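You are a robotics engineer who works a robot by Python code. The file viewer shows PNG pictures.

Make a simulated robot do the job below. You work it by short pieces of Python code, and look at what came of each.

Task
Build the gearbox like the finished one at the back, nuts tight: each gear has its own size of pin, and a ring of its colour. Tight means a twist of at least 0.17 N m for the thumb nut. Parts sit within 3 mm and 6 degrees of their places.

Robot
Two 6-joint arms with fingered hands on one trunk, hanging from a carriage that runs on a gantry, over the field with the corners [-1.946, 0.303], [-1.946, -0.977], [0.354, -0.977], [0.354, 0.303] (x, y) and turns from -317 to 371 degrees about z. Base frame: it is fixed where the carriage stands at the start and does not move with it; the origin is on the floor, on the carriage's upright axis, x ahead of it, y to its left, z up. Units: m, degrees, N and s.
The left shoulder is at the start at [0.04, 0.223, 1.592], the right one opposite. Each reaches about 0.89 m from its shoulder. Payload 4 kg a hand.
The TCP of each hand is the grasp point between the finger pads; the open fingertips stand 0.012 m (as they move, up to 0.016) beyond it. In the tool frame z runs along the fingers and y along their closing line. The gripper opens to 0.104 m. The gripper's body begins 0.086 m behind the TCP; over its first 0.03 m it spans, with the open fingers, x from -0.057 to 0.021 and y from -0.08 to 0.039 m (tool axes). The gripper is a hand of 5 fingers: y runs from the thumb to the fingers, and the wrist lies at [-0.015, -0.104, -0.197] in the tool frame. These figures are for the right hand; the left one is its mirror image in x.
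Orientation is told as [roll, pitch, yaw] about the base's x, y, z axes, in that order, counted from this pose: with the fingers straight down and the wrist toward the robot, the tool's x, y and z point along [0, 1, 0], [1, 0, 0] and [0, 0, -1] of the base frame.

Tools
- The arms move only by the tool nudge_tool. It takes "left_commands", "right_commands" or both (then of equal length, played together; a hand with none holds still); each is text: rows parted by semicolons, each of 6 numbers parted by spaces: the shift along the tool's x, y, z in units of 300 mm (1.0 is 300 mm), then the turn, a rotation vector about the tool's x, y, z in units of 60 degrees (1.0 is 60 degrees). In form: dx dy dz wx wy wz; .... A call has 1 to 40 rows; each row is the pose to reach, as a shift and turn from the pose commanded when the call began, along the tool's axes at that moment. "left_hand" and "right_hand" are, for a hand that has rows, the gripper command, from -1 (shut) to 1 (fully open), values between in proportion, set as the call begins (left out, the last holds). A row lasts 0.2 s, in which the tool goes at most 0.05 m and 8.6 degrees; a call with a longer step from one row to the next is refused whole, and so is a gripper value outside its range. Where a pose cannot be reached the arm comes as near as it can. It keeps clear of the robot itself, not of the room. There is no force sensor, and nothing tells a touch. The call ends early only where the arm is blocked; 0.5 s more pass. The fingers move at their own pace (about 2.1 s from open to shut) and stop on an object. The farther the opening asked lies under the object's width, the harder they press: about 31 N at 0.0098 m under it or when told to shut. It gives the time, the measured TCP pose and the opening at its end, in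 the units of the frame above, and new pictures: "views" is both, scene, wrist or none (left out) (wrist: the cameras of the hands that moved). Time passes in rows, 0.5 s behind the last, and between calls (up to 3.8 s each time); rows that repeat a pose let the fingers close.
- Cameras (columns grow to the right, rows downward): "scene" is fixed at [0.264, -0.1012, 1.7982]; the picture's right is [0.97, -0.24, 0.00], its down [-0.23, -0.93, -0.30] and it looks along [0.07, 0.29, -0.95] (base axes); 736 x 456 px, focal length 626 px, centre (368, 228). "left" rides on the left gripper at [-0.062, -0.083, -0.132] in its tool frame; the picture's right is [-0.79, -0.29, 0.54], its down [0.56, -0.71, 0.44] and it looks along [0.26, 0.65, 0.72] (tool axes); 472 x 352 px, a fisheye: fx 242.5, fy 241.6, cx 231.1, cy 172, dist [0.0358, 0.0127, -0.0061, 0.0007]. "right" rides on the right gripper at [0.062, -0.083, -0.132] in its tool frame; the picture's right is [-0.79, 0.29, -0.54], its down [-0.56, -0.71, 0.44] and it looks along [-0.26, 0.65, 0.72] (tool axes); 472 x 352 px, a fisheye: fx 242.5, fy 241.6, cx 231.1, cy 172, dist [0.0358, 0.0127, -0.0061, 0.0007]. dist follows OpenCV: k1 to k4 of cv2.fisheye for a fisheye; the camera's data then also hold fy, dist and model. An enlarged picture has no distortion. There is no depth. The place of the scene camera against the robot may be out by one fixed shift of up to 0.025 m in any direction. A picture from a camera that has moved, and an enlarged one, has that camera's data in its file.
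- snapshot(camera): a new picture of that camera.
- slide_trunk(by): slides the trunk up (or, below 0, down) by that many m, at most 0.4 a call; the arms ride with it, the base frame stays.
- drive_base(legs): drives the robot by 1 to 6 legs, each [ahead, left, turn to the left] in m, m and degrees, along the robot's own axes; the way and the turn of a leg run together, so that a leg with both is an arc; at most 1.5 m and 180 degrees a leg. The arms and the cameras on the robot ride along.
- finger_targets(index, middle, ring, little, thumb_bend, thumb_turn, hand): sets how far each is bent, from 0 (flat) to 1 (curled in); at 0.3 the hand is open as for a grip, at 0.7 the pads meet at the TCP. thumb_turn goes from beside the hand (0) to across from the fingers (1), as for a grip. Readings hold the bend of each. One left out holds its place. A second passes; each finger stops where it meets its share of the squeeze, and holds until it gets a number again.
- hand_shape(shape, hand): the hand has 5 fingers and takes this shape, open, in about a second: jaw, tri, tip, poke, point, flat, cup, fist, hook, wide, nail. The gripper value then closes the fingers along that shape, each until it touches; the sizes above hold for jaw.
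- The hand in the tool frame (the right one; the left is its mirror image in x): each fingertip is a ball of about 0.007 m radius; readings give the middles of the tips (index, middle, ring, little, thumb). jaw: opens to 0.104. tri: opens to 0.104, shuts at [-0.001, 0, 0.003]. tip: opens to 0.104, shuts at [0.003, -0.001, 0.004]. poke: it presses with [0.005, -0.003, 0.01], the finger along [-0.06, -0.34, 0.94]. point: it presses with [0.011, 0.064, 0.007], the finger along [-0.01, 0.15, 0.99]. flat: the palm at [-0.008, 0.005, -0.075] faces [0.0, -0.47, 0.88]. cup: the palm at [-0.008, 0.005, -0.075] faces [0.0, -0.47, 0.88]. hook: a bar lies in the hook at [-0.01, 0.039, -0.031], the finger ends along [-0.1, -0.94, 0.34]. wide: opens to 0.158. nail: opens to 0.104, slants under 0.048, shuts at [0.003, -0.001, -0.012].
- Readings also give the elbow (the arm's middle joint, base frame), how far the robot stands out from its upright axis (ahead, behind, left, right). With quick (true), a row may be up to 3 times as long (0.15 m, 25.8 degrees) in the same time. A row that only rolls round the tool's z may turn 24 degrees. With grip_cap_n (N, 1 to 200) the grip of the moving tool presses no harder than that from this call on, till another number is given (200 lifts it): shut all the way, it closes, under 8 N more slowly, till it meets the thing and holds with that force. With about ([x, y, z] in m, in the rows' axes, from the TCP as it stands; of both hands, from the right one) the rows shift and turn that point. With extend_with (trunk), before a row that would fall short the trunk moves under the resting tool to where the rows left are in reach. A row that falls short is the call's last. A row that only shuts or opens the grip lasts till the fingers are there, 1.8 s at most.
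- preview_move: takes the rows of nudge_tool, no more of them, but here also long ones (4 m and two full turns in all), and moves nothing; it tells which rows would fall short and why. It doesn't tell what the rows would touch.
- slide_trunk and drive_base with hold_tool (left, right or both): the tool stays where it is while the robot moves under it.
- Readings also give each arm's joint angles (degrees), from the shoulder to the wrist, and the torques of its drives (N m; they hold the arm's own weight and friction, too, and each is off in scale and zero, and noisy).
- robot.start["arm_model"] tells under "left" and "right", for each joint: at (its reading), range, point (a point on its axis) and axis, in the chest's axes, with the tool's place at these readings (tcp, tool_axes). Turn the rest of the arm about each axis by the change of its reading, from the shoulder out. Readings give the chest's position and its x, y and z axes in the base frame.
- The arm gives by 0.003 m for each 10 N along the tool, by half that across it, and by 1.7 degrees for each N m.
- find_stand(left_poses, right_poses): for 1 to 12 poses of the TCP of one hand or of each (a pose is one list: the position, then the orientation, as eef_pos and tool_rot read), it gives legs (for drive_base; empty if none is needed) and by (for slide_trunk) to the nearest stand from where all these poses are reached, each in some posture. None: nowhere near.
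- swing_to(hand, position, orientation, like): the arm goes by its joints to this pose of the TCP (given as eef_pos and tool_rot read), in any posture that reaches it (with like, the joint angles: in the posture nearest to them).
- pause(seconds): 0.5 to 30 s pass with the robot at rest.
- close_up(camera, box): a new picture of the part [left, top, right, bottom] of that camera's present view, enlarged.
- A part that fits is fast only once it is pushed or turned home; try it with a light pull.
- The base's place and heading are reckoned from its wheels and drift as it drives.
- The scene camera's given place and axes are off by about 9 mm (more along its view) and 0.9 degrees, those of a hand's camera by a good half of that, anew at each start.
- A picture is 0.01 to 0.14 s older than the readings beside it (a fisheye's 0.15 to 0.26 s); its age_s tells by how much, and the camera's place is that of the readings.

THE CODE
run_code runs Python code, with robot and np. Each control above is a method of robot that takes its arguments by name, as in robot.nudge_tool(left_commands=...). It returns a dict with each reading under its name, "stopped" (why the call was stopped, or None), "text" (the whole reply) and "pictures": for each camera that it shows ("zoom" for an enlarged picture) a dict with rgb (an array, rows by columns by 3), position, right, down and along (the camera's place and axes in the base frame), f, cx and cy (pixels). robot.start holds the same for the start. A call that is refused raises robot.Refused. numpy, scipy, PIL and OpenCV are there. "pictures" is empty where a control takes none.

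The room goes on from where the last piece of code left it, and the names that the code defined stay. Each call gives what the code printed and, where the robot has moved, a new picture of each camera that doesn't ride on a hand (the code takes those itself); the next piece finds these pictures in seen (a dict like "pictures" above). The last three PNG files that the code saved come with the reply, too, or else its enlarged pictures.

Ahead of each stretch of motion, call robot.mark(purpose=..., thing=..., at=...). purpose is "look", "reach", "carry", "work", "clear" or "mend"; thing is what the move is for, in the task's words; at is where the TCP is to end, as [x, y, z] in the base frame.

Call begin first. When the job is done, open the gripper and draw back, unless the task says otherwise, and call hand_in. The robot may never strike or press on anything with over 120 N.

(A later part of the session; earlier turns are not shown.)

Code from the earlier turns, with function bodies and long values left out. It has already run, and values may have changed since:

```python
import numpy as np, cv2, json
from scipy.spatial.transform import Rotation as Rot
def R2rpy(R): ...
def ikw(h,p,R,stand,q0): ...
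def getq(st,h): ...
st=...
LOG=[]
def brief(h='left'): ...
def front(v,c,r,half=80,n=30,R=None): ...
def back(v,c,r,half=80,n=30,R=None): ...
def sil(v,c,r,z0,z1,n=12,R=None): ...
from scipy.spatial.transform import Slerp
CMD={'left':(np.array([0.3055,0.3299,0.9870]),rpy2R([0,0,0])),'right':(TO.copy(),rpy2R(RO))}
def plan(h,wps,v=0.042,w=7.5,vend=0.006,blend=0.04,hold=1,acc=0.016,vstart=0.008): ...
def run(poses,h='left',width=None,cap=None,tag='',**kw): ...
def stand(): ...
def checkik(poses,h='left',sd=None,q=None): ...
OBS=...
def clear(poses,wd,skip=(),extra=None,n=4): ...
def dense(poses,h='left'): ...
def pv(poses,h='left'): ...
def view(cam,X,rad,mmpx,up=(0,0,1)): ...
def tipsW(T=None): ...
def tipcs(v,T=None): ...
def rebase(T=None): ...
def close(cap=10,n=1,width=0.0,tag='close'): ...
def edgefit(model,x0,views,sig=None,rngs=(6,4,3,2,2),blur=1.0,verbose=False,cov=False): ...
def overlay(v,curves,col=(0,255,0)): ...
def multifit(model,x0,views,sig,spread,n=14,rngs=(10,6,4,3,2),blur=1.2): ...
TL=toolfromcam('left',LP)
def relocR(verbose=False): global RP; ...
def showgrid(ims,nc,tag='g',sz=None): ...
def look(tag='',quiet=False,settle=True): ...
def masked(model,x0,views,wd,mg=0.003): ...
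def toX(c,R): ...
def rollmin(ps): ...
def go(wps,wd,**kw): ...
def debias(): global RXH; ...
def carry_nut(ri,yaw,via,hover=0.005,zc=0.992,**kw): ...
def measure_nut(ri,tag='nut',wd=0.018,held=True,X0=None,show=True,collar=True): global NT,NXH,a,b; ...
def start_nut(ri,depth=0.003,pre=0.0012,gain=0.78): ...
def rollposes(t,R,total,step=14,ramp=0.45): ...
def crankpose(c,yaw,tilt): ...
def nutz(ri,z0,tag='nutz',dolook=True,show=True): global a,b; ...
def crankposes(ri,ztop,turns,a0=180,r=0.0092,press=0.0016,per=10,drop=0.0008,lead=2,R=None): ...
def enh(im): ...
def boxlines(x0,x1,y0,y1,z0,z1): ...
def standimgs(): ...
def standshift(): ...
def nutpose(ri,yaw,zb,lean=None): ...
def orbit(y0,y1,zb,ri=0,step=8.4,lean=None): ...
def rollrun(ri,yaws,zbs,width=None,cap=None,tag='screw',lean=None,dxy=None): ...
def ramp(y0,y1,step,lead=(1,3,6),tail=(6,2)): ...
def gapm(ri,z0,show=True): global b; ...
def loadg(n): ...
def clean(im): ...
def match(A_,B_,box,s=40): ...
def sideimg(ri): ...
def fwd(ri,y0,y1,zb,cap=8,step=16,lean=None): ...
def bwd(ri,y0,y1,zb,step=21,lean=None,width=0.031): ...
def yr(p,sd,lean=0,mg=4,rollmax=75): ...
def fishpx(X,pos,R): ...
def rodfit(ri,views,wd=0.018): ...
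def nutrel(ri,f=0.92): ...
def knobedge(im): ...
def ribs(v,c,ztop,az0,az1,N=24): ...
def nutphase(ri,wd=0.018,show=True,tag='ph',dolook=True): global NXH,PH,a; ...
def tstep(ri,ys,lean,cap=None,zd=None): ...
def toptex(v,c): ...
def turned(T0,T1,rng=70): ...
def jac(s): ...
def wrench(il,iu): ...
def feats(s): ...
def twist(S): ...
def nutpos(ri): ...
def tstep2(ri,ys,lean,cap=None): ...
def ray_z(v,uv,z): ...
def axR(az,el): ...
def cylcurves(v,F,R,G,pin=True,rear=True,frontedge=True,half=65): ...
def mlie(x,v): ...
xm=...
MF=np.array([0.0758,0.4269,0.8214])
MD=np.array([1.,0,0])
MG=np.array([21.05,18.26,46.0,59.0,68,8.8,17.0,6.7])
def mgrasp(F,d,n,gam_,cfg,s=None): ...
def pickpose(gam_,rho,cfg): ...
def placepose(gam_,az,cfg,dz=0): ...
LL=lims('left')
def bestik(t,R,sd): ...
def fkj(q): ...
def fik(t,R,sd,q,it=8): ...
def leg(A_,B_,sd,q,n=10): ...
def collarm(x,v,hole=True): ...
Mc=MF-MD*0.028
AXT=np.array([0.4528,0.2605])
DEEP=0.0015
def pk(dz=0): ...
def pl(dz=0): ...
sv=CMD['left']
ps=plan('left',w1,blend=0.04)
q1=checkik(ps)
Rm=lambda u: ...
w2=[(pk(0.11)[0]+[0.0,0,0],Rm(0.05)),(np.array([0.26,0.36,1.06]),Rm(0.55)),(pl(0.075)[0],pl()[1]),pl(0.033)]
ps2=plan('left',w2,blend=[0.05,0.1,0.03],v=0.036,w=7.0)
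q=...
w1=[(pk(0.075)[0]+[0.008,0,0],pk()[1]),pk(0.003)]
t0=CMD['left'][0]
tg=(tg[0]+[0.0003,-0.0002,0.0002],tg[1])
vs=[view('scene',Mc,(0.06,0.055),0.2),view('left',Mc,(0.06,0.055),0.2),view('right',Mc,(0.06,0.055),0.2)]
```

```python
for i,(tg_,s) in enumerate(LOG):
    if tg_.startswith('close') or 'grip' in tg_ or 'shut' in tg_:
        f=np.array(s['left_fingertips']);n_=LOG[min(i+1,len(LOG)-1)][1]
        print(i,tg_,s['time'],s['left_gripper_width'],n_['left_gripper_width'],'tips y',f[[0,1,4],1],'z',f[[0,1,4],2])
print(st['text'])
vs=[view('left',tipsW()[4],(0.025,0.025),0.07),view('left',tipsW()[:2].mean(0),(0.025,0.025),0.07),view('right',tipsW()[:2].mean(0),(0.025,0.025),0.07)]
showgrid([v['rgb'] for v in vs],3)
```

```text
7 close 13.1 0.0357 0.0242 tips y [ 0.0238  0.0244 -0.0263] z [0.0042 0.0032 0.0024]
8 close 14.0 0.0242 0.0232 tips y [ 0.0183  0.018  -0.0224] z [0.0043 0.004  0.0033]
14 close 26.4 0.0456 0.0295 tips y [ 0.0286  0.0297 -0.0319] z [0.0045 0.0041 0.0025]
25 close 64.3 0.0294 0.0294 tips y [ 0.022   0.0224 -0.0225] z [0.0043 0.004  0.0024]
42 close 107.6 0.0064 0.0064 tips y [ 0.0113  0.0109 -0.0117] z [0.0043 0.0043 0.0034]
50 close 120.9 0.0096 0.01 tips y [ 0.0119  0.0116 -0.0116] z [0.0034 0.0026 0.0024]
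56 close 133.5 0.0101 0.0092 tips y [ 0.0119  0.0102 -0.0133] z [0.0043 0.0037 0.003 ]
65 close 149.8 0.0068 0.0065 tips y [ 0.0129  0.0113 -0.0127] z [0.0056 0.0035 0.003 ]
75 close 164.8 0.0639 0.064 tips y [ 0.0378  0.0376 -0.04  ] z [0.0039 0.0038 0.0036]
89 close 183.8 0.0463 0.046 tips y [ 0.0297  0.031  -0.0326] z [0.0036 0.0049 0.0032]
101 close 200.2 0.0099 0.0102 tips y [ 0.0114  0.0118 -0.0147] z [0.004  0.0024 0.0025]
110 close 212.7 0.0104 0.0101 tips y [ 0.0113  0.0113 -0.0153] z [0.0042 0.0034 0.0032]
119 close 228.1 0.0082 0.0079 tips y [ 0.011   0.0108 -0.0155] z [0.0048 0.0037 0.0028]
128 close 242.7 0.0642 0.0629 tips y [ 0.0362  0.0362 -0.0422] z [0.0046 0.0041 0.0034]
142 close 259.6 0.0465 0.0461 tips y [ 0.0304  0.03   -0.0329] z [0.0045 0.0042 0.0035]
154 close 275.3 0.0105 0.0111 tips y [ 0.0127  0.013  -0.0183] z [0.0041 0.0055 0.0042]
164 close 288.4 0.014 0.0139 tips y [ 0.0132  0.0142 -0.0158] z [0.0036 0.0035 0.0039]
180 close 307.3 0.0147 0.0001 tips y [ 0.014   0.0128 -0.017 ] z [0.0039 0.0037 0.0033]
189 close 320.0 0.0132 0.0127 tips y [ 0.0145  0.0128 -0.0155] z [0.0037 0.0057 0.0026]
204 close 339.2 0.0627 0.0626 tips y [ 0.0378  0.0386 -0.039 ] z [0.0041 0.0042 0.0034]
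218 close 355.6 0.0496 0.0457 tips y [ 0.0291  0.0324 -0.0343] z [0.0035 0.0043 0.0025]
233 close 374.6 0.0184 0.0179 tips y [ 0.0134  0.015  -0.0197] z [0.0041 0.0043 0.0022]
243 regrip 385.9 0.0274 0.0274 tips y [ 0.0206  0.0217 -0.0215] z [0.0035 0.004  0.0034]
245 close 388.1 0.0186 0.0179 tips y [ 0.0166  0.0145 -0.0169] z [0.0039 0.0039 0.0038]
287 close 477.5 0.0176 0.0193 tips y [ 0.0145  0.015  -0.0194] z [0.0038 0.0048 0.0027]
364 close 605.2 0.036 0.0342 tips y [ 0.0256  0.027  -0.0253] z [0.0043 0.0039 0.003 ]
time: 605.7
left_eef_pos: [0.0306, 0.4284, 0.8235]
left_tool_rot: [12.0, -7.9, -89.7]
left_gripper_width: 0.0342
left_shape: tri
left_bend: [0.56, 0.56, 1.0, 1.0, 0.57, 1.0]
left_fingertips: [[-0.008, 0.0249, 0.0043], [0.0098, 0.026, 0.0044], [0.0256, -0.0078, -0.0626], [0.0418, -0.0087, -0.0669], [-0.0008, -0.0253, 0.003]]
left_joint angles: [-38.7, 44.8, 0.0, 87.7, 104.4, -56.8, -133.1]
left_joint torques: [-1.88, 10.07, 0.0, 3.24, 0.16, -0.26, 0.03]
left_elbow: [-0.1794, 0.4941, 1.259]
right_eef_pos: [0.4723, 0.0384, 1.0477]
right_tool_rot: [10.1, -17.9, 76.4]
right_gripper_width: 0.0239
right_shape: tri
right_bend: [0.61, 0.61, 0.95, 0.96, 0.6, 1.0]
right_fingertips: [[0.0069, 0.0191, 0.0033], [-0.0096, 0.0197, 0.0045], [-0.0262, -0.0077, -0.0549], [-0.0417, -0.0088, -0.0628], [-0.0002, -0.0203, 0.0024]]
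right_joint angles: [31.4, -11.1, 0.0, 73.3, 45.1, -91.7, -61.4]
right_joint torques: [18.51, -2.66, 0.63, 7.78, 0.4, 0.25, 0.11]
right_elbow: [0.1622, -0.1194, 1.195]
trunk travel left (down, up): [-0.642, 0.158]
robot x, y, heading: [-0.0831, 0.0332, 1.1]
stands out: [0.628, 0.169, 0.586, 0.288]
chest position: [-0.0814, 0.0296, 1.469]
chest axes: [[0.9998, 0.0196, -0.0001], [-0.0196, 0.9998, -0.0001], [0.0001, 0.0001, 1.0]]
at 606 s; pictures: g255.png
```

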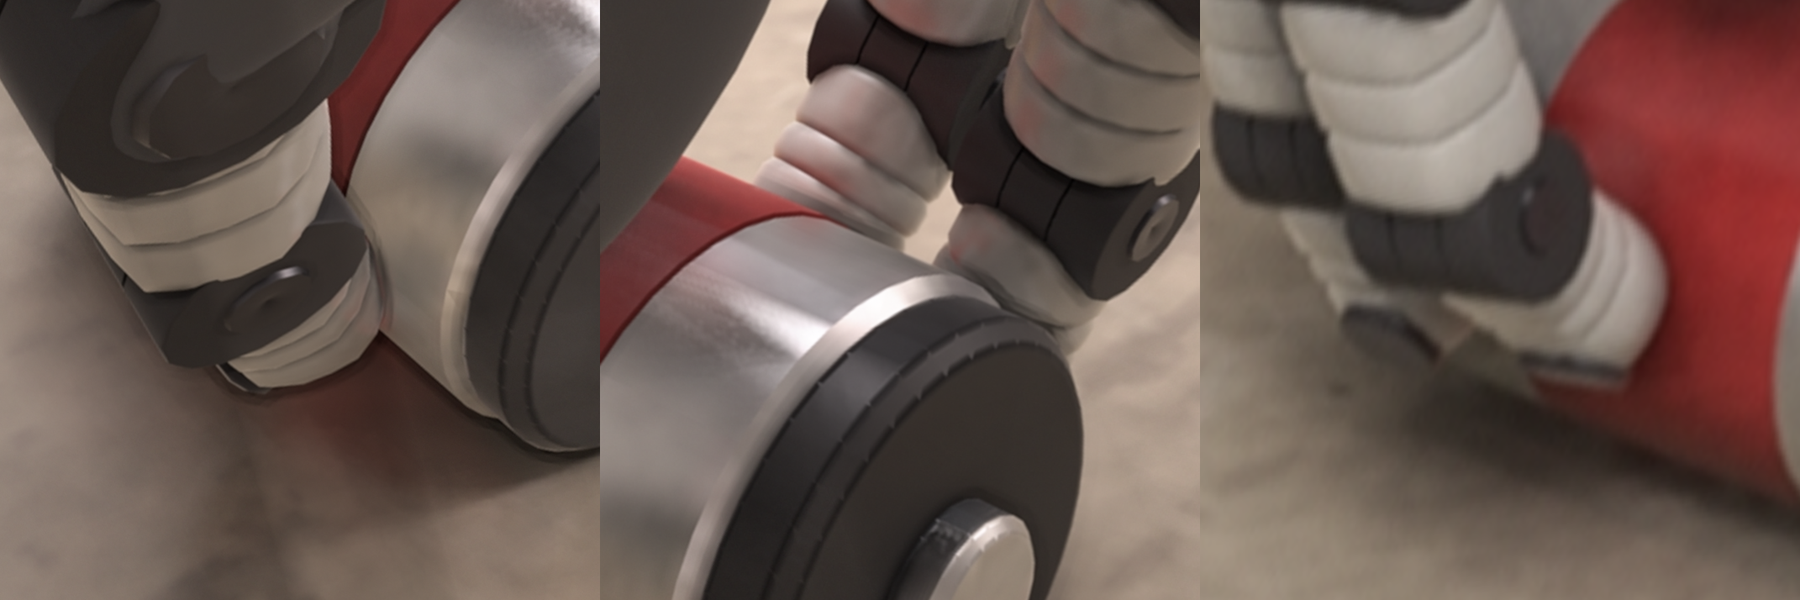

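```python
Cc=np.r_[AXT,0.945]
vC=[view('scene',Cc,(0.06,0.045),0.15),view('right',Cc,(0.06,0.045),0.15)]
xc2=multifit(collarm,[452.8,260.5,941],vC,[2,2,0.2],[0.7,0.7,0],n=8,rngs=(6,4,3,2))
xcR=multifit(collarm,[452.8,260.5,941],vC[1:],[2,2,0.02],[0.7,0.7,0],n=8,rngs=(6,4,3,2))
xcS=multifit(collarm,[452.8,260.5,941],vC[:1],[2,2,0.02],[0.7,0.7,0],n=8,rngs=(6,4,3,2))
showgrid([overlay(v,collarm(xc2,v)) for v in vC]+[v['rgb'] for v in vC],2)
OBS.pop('motor',None)
MH0=(TL[1].T@(MF-TL[0]),TL[1].T@MD);print('motor in hand',MH0)
robot.mark(purpose='carry',thing='motor',at=[float(x) for x in pl()[0]])
rebase();t0,R0=CMD['left']
r=go([(t0+[0,0,0.045],R0)],0.036,v=0.02,acc=0.008,vstart=0.004,vend=0.008,tag='lift motor',hold=0);brief()
look('lifted');print(st['left_fingertips'],st['left_gripper_width'])
def mheld(T=None,MH=None):
    T=T or TL;MH=MH or MH0;return T[0]+T[1]@MH[0],T[1]@MH[1]
def frameof(d):
    a=np.cross([0,1,0.],d);a/=np.linalg.norm(a);return np.stack([a,np.cross(d,a),d],1)
F_,d_=mheld()
vs=[view(c,F_-d_*0.028,(0.06,0.055),0.2) for c in('scene','left','right')]
showgrid([overlay(v,cylcurves(v,F_,frameof(d_),MG)) for v in vs],3)
```

```text
multifit score 11.85 [452.72 260.36 941.39]
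multifit score 5.72 [452.99 260.97 941.01]
multifit score 5.99 [452.77 260.55 941.  ]
motor in hand (array([0.0439, 0.0008, 0.0107]), array([0.9778, 0.0053, 0.2094]))
ik: err 0.0000 margin 18.5 maxstep 3.4 min|j6| 49 end [ -48.   55.   98.  112.  -49. -131.]
clear: wood0 56.0(little), wood1 93.4(little), wood2 139.5(little), wood3 177.6(little)
lift motor rows 4 cmd [0.0307 0.4276 0.8675] [ 12.   -7.9 -89.7] read-cmd [0.8 2.8 0.3] [ 0.05  0.14 -0.03] w 0.0335 chest z 1.469 t 607.0
left pos [0.0315 0.4304 0.8678] rot [11.9, -7.9, -89.7] w 0.0335 q [-47.4, 55.0, 0.0, 97.9, 112.5, -48.7, -130.4] chest [-0.0814, 0.0295, 1.469] t 607.0
loc left 6 tiles 159 pts med 0.070 d [-0.02 -1.16 -0.98] [ 0.013 -0.04   0.04 ] sd [0.05 0.03 0.04]
  tool(vis)-cmd [ 0.43  0.19 -0.05] [0.02 0.02 0.03] vis-read [-0.3 -2.5 -0.5]
[[-0.008, 0.0249, 0.0043], [0.0098, 0.026, 0.0044], [0.0273, -0.005, -0.0658], [0.043, -0.0064, -0.0699], [0.0005, -0.0259, 0.003]] 0.0335
at 607 s; pictures: scene, g256.png, g257.png
```

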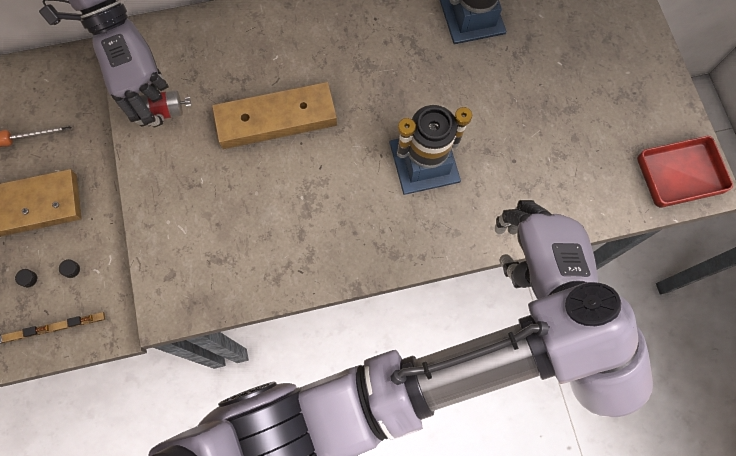

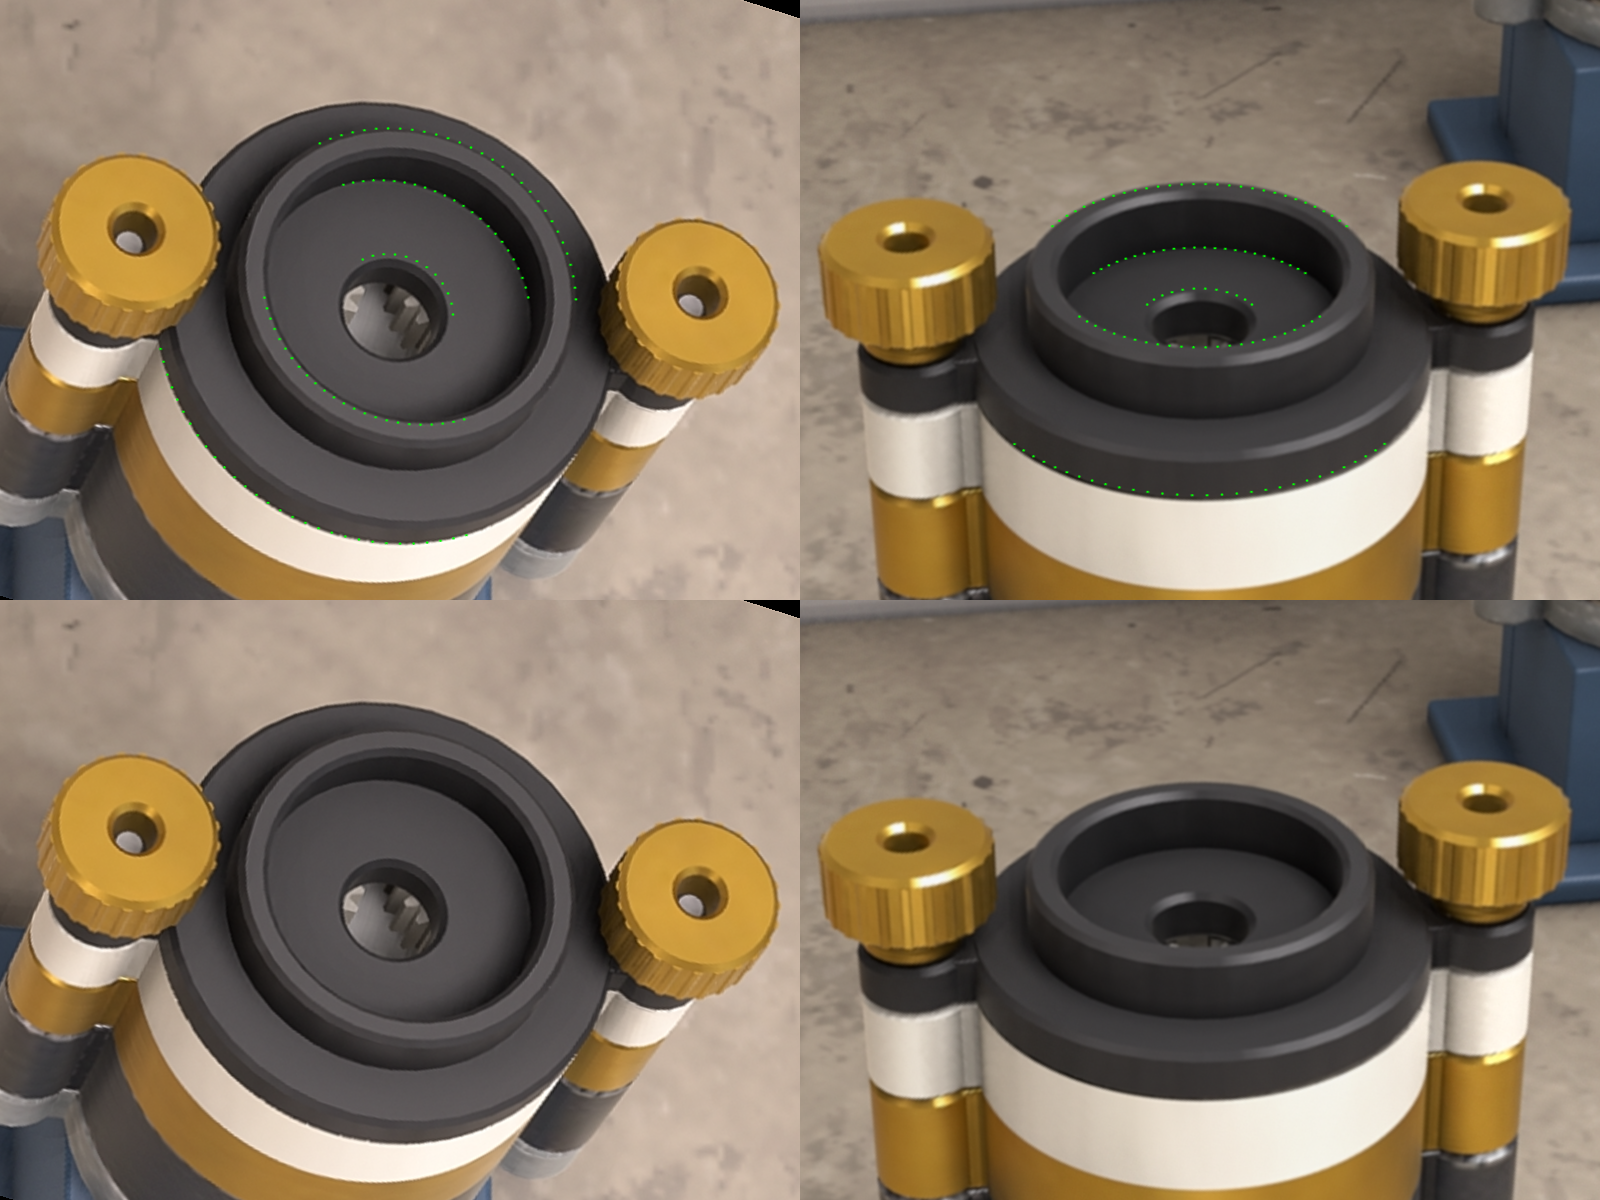

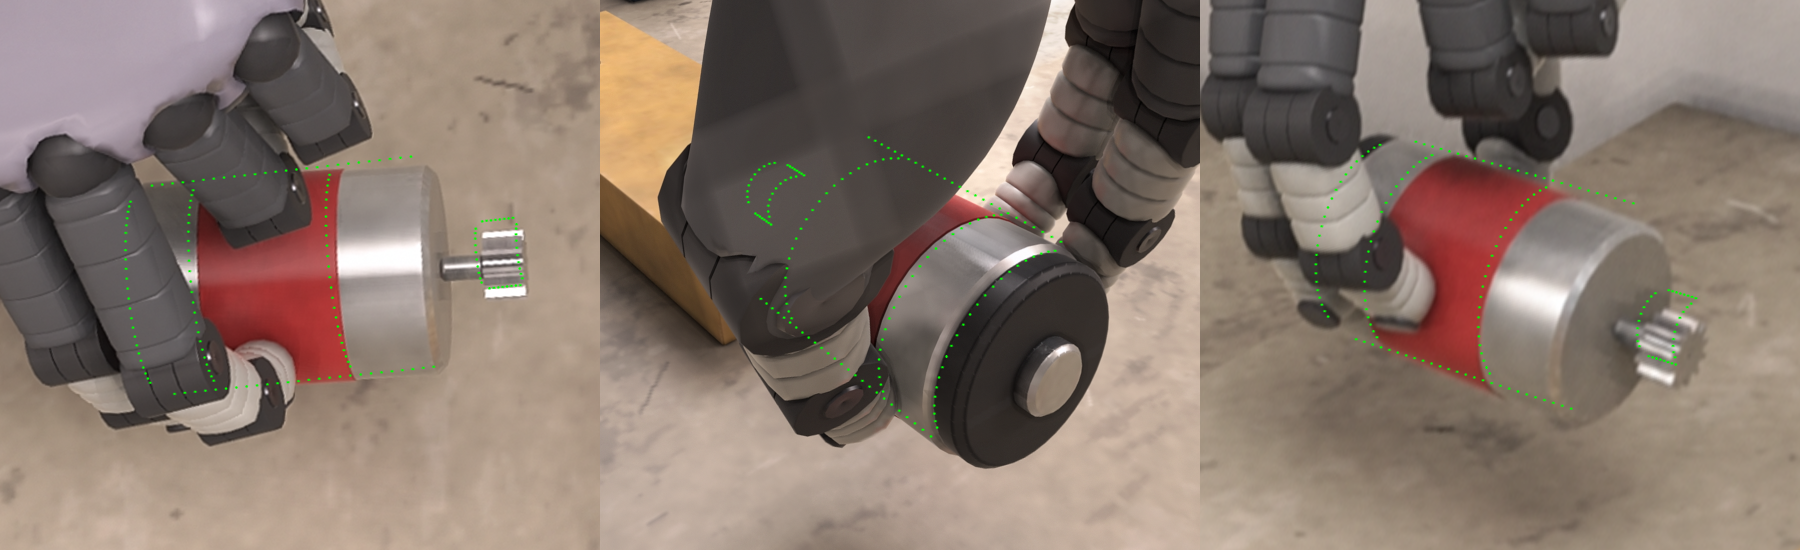

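```python
def mpose(x,B):
    R=B@Rot.from_rotvec([x[3],x[4],0],degrees=True).as_matrix();return x[:3]/1e3,R
def mfit(F,d,vs,wd=0.036,n=10,sig=(3,3,3,4,4),spread=(1,1,1,2,2),rngs=(12,8,5,3,2),show=True,**kw):
    B=frameof(d);mod=lambda x,v:cylcurves(v,*mpose(x,B),MG,**kw);x0=np.r_[F*1e3,0,0]
    mm=masked(mod,x0,vs,wd);x=multifit(mm,x0,vs,sig,spread,n=n,rngs=rngs)
    F2,R2=mpose(x,B);d2=R2[:,2]
    if show: showgrid([overlay(v,mm(x,v)) for v in vs],3)
    MH=(TL[1].T@(F2-TL[0]),TL[1].T@d2);print('F',(F2*1e3).round(2),'d',d2.round(4),'in hand',(MH[0]*1e3).round(2),MH[1].round(4));return F2,d2,MH
F1,d1,MH1=mfit(F_,d_,vs)
print('axis at tool x=0:',((MH1[0]-MH1[1]*MH1[0][0]/MH1[1][0])*1e3).round(2))
print(twist([LOG[-1][1]]).round(2))
```

```text
multifit score 20.18 [ 76.04 427.6  862.32  -0.06   3.62]
F [ 76.04 427.6  862.32] d [ 0.998   0.0016 -0.0635] in hand [42.87 -0.22 14.44] [ 0.9628 -0.0045  0.27  ]
axis at tool x=0: [ 0.   -0.02  2.42]
[ 0.01 -0.07  3.14 -0.    0.01  0.05]
at 607 s; pictures: g258.png
```

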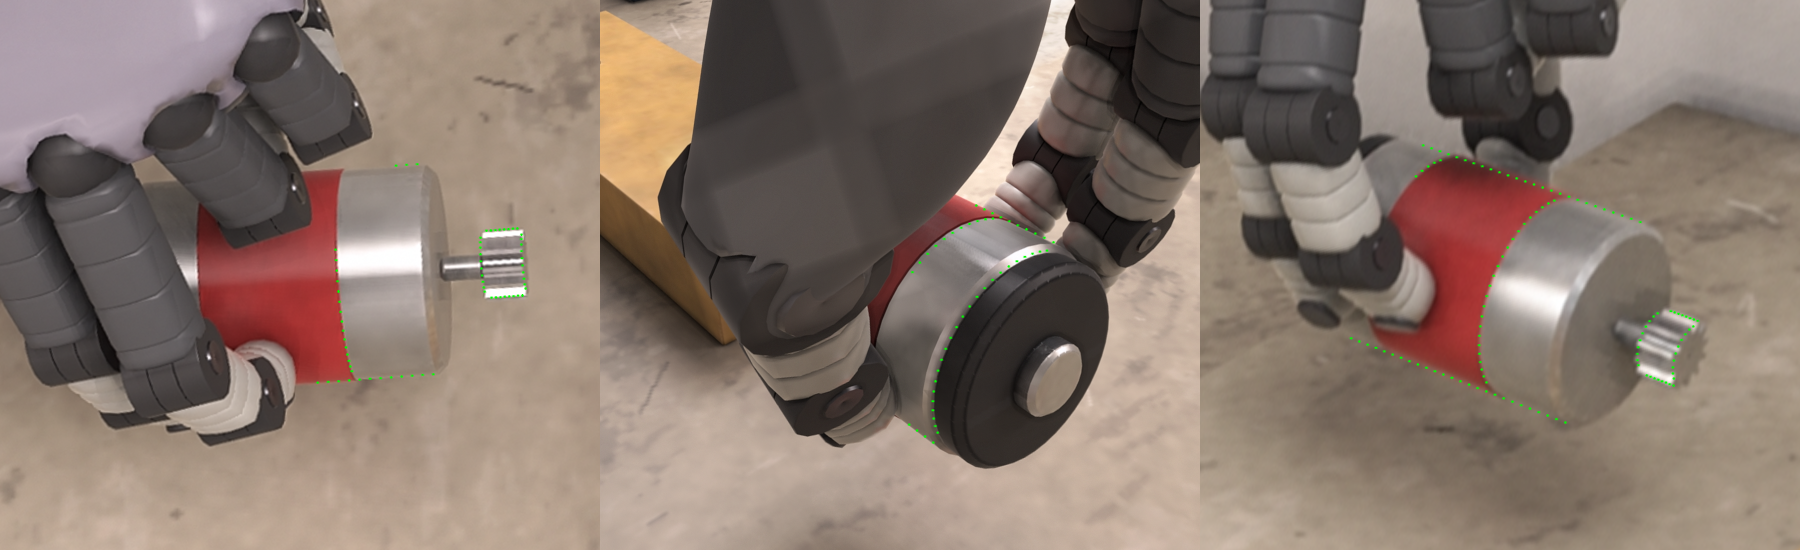

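```python
vs=[view(c,F1-d1*0.028,(0.06,0.055),0.2) for c in('scene','left','right')]
F1,d1,MH1=mfit(F1,d1,vs,n=4,rngs=(5,3,2),show=False)
def mplace(MH,dz,xy=None,Rn=None,dw=(0,0,-1.)):
    Rn=pl()[1] if Rn is None else Rn;d=Rn@MH[1];dw=np.array(dw,float);a=np.cross(d,dw);R=Rot.from_rotvec(a/max(np.linalg.norm(a),1e-12)*np.arctan2(np.linalg.norm(a),d@dw)).as_matrix()@Rn
    return np.r_[AXT if xy is None else xy,0.941+dz]-R@MH[0],R
def mcaps(MH):
    B=frameof(MH[1]);P=[]
    for s_,r_ in((-0.066,0.019),(-0.03,0.019),(-0.002,0.019),(0.015,0.005)):
        P+=[MH[0]+B@[r_*np.cos(a),r_*np.sin(a),s_] for a in np.linspace(0,2*np.pi,12,endpoint=False)]
    return np.array(P),np.full(len(P),0.002)
E=mplace(MH1,0.034);print(E[0],R2rpy(E[1]))
R0=CMD['left'][1];Rm=lambda u:Slerp([0,1],Rot.from_matrix([R0,E[1]]))(u).as_matrix()
w2=[(np.array([0.06,0.42,0.93]),Rm(0.12)),(np.array([0.25,0.36,1.05]),Rm(0.6)),(E[0]+[0,0,0.045],E[1]),E]
kw2=dict(blend=[0.05,0.1,0.035],v=0.036,w=6.5,acc=0.012,vstart=0.006)
ps2=plan('left',w2,**kw2);q=getq(st,'left')
for t,R in ps2:
    q,e=ikw('left',t,R,stand(),q);print(t.round(3),np.round(R2rpy(R)),q.round(),'%.4f'%e,(R@MH1[1]).round(2))
clear(dense(ps2),0.04,extra=mcaps(MH1),n=6);print(pv(ps2))
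sv=CMD['left'];CMD['left']=E;clear([mplace(MH1,0)],0.04,n=6);clear([mplace(MH1,0)],0.06,n=6);CMD['left']=sv
```

```text
multifit score 20.06 [ 76.04 427.69 862.23  -0.06  -0.  ]
F [ 76.04 427.69 862.23] d [ 0.998   0.0028 -0.0635] in hand [42.85 -0.32 14.5 ] [ 0.9629 -0.0056  0.2699]
[0.4525 0.2629 1.0202] [-74.344   -0.3219   7.9897]
[0.035 0.426 0.877] [ 11.  -9. -88.] [ -48.   57.   99.  115.  -48. -129.] 0.0000 [ 1.    0.02 -0.08]
[0.044 0.424 0.896] [  8. -11. -85.] [ -49.   61.  100.  121.  -47. -127.] 0.0000 [ 0.99  0.06 -0.13]
[0.06  0.42  0.923] [  4. -14. -81.] [ -50.   67.  102.  131.  -46. -124.] 0.0000 [ 0.98  0.11 -0.19]
[0.077 0.415 0.939] [  1. -17. -76.] [ -49.   69.  102.  135.  -47. -120.] 0.0000 [ 0.95  0.16 -0.25]
[0.094 0.409 0.952] [ -4. -19. -71.] [ -46.   69.  101.  137.  -49. -113.] 0.0000 [ 0.92  0.2  -0.32]
[0.116 0.402 0.965] [ -9. -21. -65.] [ -42.   68.  100.  138.  -52. -106.] 0.0000 [ 0.89  0.24 -0.39]
[0.137 0.396 0.979] [-14. -23. -60.] [-38.  67. 100. 139. -53. -98.] 0.0000 [ 0.84  0.27 -0.47]
[0.159 0.389 0.992] [-20. -24. -54.] [-35.  66.  99. 139. -55. -90.] 0.0000 [ 0.79  0.3  -0.53]
[0.18  0.382 1.006] [-26. -24. -47.] [-31.  65.  99. 139. -55. -82.] 0.0000 [ 0.73  0.31 -0.6 ]
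[0.202 0.374 1.018] [-31. -24. -41.] [-28.  63.  98. 138. -56. -74.] 0.0000 [ 0.67  0.32 -0.67]
[0.224 0.366 1.028] [-37. -24. -35.] [-24.  61.  98. 137. -56. -66.] 0.0000 [ 0.61  0.32 -0.73]
[0.246 0.358 1.037] [-42. -23. -29.] [-21.  58.  97. 135. -55. -58.] 0.0000 [ 0.54  0.31 -0.78]
[0.272 0.347 1.045] [-47. -21. -23.] [-17.  55.  97. 131. -54. -48.] 0.0000 [ 0.47  0.29 -0.83]
[0.299 0.336 1.051] [-52. -19. -18.] [-13.  50.  97. 127. -54. -39.] 0.0000 [ 0.39  0.27 -0.88]
[0.326 0.323 1.055] [-57. -16. -12.] [-10.  46.  96. 122. -53. -30.] 0.0000 [ 0.32  0.23 -0.92]
[0.354 0.31  1.058] [-61. -13.  -8.] [ -6.  41.  95. 116. -52. -21.] 0.0000 [ 0.25  0.19 -0.95]
[0.381 0.297 1.06 ] [-65. -10.  -3.] [ -3.  37.  94. 110. -51. -12.] 0.0000 [ 0.17  0.15 -0.97]
[0.409 0.284 1.062] [-69.  -7.   2.] [  0.  32.  93. 104. -50.  -4.] 0.0000 [ 0.1   0.09 -0.99]
[0.434 0.272 1.064] [-72.  -3.   5.] [  3.  28.  92.  98. -49.   3.] 0.0000 [ 0.04  0.04 -1.  ]
[0.445 0.267 1.061] [-74.  -0.   8.] [  3.  26.  91.  95. -47.   8.] 0.0000 [-0. -0. -1.]
[0.453 0.263 1.044] [-74.  -0.   8.] [  6.  24.  86.  96. -48.   4.] 0.0000 [-0. -0. -1.]
[0.453 0.263 1.029] [-74.  -0.   8.] [  6.  23.  83.  97. -49.   0.] 0.0000 [-0. -0. -1.]
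[0.453 0.263 1.02 ] [-74.  -0.   8.] [  7.  23.  80.  98. -49.  -2.] 0.0000 [-0. -0. -1.]
[0.453 0.263 1.02 ] [-74.  -0.   8.] [  7.  23.  80.  98. -49.  -2.] 0.0000 [-0. -0. -1.]
clear: collar 7.0(held), stack 17.0(held), nutR 19.2(held), nutL 19.5(held), wood0 28.2(held), rodL 29.9(held)
every row is in reach
clear: nutR 9.9(middle), collar 17.5(middle), rodR 19.2(middle), nutL 19.3(thumb), stack 20.2(little), rodL 27.1(thumb)
clear: nutR 9.5(middle), rodR 15.9(middle), nutL 19.2(thumb), collar 19.7(middle), stack 20.2(little), rodL 25.2(thumb)
at 607 s; pictures: scene, 6352_zoom.png, 6353_zoom.png, 6354_zoom.png
```

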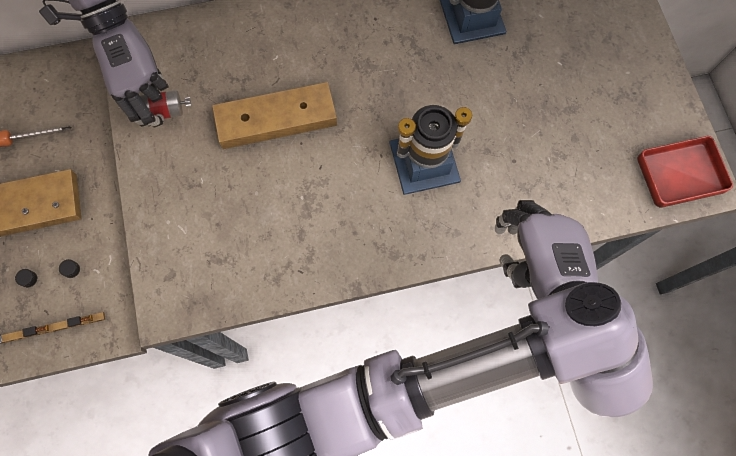

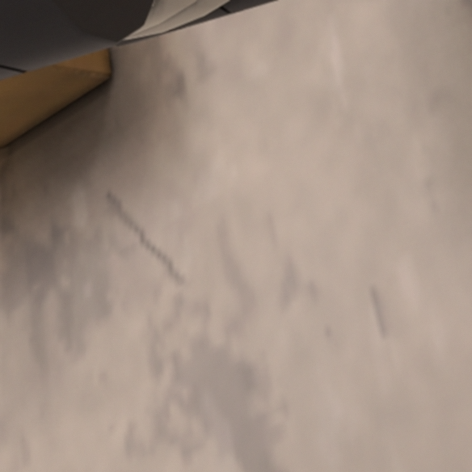

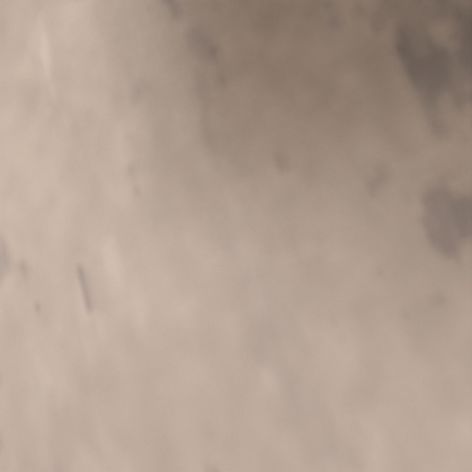

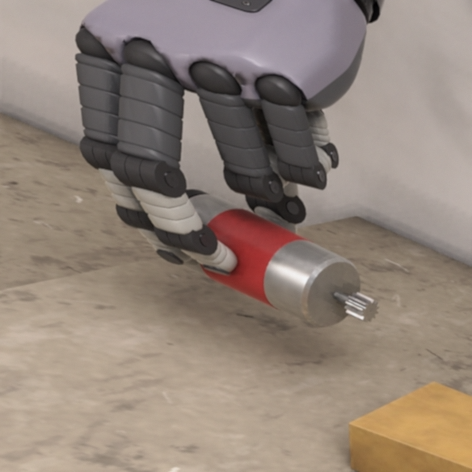

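```python
dm=MH0[1]*0.3+MH1[1]*0.7;MHa=(MH0[0]*0.3+MH1[0]*0.7,dm/np.linalg.norm(dm))
E=mplace(MHa,0.033);R0=CMD['left'][1];Rm=lambda u:Slerp([0,1],Rot.from_matrix([R0,E[1]]))(u).as_matrix()
w2=[(np.array([0.06,0.42,0.93]),Rm(0.12)),(np.array([0.25,0.36,1.05]),Rm(0.6)),(E[0]+[0,0,0.045],E[1]),E]
r=go(w2,0.04,extra=mcaps(MHa),tag='carry motor',**kw2);brief()
look('over collar');print(st['left_fingertips'],st['left_gripper_width']);relocR()
F_,d_=mheld(MH=MHa);print(F_,d_)
vs=[view(c,F_-d_*0.012,(0.06,0.065),0.2) for c in('scene','left','right')]
showgrid([overlay(v,cylcurves(v,F_,frameof(d_),MG)+collarm(xc2,v)) for v in vs],3)
```

```text
ik: err 0.0000 margin 15.8 maxstep 9.3 min|j6| 46 end [  7.  23.  79. 100. -50.  -3.]
clear: collar 6.0(held), stack 16.0(held), nutR 18.4(held), nutL 18.7(held)
carry motor rows 24 cmd [0.4524 0.2625 1.0191] [-75.4  -0.1   8. ] read-cmd [0.6 2.8 0.4] [-0.3   0.09 -0.3 ] w 0.0328 chest z 1.4685 t 612.6
left pos [0.453  0.2653 1.0195] rot [-75.7, 0.0, 7.7] w 0.0328 q [7.7, 22.9, 0.0, 78.6, 100.2, -50.2, -2.9] chest [-0.083, 0.0312, 1.4685] t 612.6
loc left 4 tiles 38 pts med 0.086 d [-1.15 -0.55 -0.33] [ 0.02  -0.165  0.063] sd [0.38 0.42 0.4 ]
  tool(vis)-cmd [-0.61  0.97  0.51] [-0.21 -0.12 -0.17] vis-read [-1.2 -1.9  0.2]
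[[-0.008, 0.0249, 0.0043], [0.0101, 0.0244, 0.0039], [0.0273, -0.005, -0.0658], [0.043, -0.0064, -0.0699], [-0.0008, -0.0267, 0.003]] 0.0328
  side cam moved [-0.2 -0.1 -0.1]
[0.4523 0.2613 0.9745] [ 0.0021 -0.0037 -1.    ]
at 613 s; pictures: scene, g259.png
```

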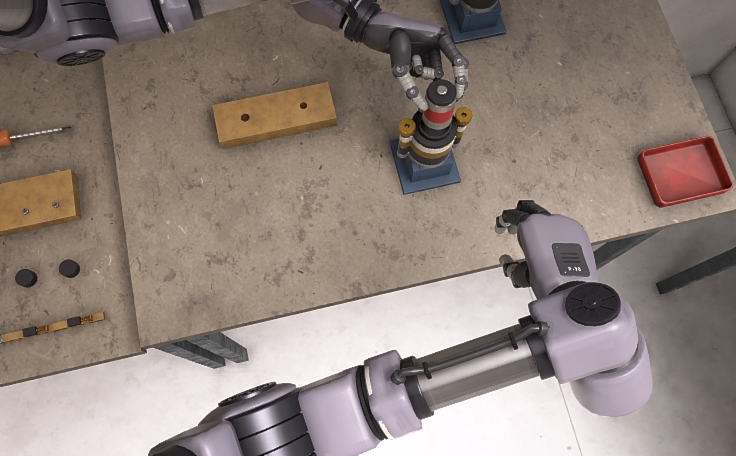

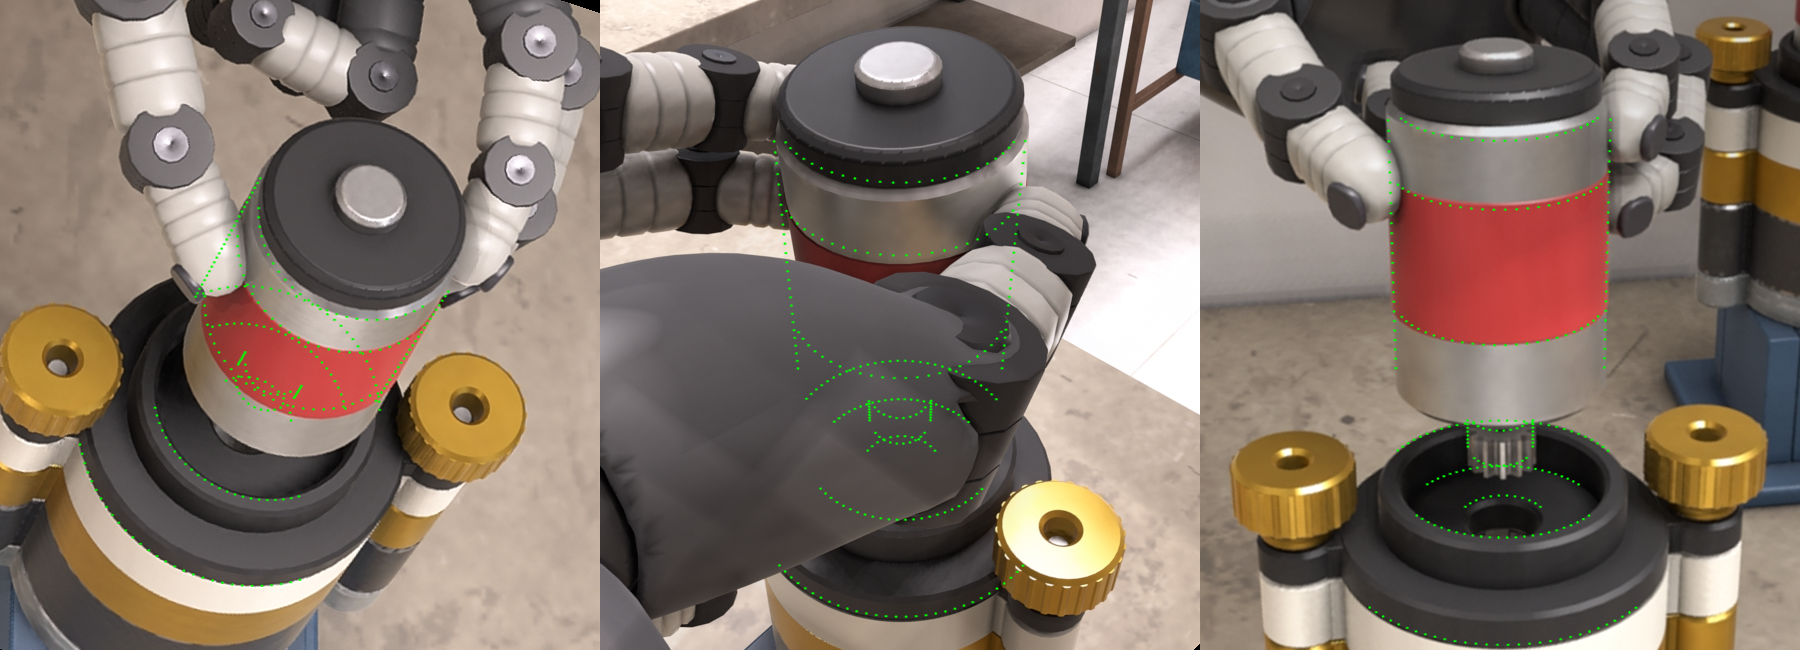

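```python
def mup(x,v,G=None,pin=True):
    G=x[5:9] if G is None else G
    F,R=mpose(x,BZ);d=R[:,2];r=MG[0]/1e3;rc,lc,rb,lb=np.array(G)/1e3;Ru=R@np.diag([1,-1,-1.])
    cs=sil(v,F,r,0.003,0.056,26,Ru)+[front(v,F-d*MG[1]/1e3,r,65,24,Ru),front(v,F-d*MG[2]/1e3,r,65,24,Ru)]
    cs+=[back(v,F-d*lc,rc,60,24,Ru),back(v,F-d*lb,rb,70,12,Ru),front(v,F-d*0.0012,r,50,20,Ru)]
    if pin and v is vs[2]: cs+=sil(v,F,MG[7]/1e3,-0.016,-0.011,6,Ru)+[front(v,F+d*MG[6]/1e3,MG[7]/1e3-0.0005,60,10,Ru)]
    return cs
BZ=frameof(np.array([0,0,-1.]));print(BZ)
vs=[view(c,F_-d_*0.018,(0.045,0.06),0.14) for c in('scene','left','right')]
x0=np.r_[452.3,259.5,974.0,2.0,0,20.2,64.5,7,67.5]
def mmask(x0,vs,**kw):
    mod=lambda x,v:mup(x,v,**kw);return masked(mod,x0,vs,0.040,mg=0.002)
mm=mmask(x0,vs)
xu=multifit(mm,x0,vs,[3,3,3,4,4,1,1,1,1],[1,1,1,2,2,0.3,0.5,0.3,0.5],n=16,rngs=(12,8,5,3,2))
edgefit(mm,xu,vs,sig=[3,3,3,4,4,1,1,1,1],rngs=(2,),verbose=True)
F2,R2=mpose(xu,BZ);print(F2,R2[:,2],'tip',F2+R2[:,2]*0.017)
showgrid([overlay(v,mm(xu,v)) for v in vs],3)
```

```text
[[-1.  0.  0.]
 [ 0.  1.  0.]
 [ 0.  0. -1.]]
multifit score 19.48 [452.01 257.35 974.41   4.53  -0.42  19.19  65.81   6.45  69.42]
fit [452.02 257.31 974.43   4.56  -0.44  19.19  65.86   6.38  69.5 ] sd [0.02 0.03 0.02 0.04 0.03 0.04 0.04 0.06 0.07] rms 0.81 used [0.99, 0.7, 0.83]
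[0.452  0.2573 0.9744] [ 0.0073 -0.079  -0.9968] tip [0.4521 0.256  0.9575]
at 613 s; pictures: g260.png
```

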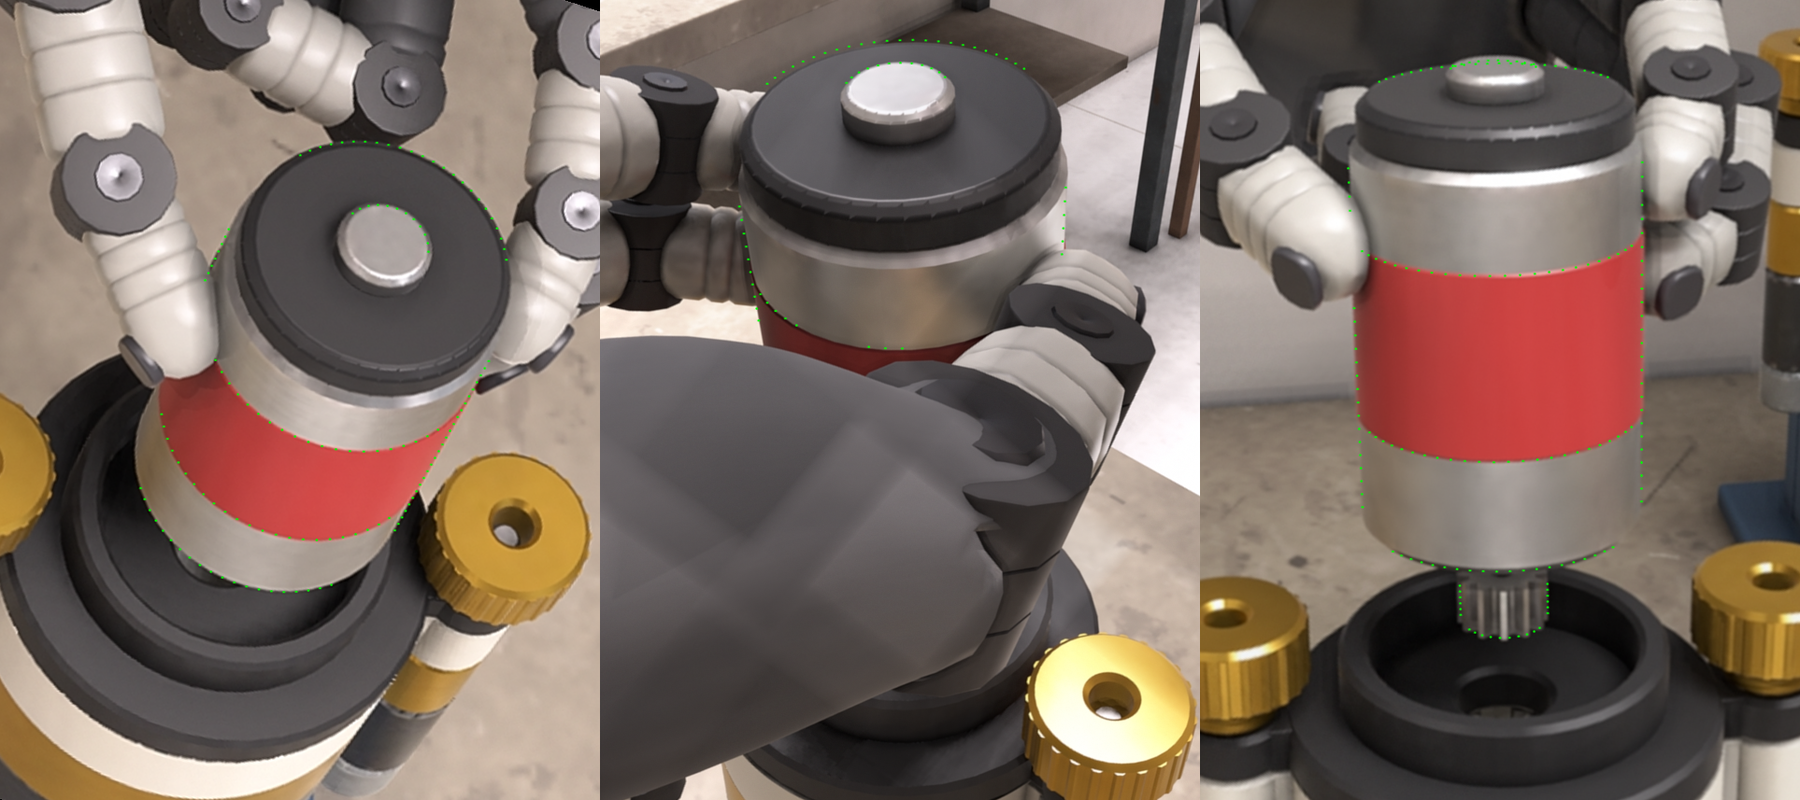

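```python
def mmeas(x0,cams=('scene','left','right'),n=8,rngs=(8,5,3,2),show=True,pin=True,zc=0.018):
    global vs
    F,R=mpose(x0,BZ);vs=[view(c,F-R[:,2]*zc,(0.045,0.06),0.14) for c in('scene','left','right')];out=[]
    for sel in([0,1,2],[0,2]):
        v2=[vs[i] for i in sel];mm=mmask(x0,v2,pin=pin)
        x=multifit(mm,x0,v2,[3,3,3,4,4,.1,.1,.1,.1],[0.7,0.7,0.7,1,1,0,0,0,0],n=n,rngs=rngs);out.append(x)
        F2,R2=mpose(x,BZ);print('  F-collar',(F2*1e3-xc2).round(2),'tip-collar',((F2+R2[:,2]*0.017)*1e3-xc2).round(2),'d',R2[:,2].round(4))
    if show:
        mm=mmask(out[1],vs,pin=pin);showgrid([overlay(v,mm(out[1],v)+collarm(xc2,v,False)[2:]) for v in vs],3)
    return out
xa,xb=mmeas(xu)
```

```text
multifit score 19.69 [452.03 257.31 974.46   4.73  -0.66  19.12  65.76   6.41  69.63]
  F-collar [-0.69 -3.05 33.07] tip-collar [-0.5  -4.45 16.13] d [ 0.0115 -0.0824 -0.9965]
multifit score 14.82 [451.95 257.3  974.45   4.53  -0.3   19.17  65.92   6.06  70.17]
  F-collar [-0.77 -3.06 33.07] tip-collar [-0.68 -4.4  16.12] d [ 0.0052 -0.079  -0.9969]
at 613 s; pictures: g261.png
```

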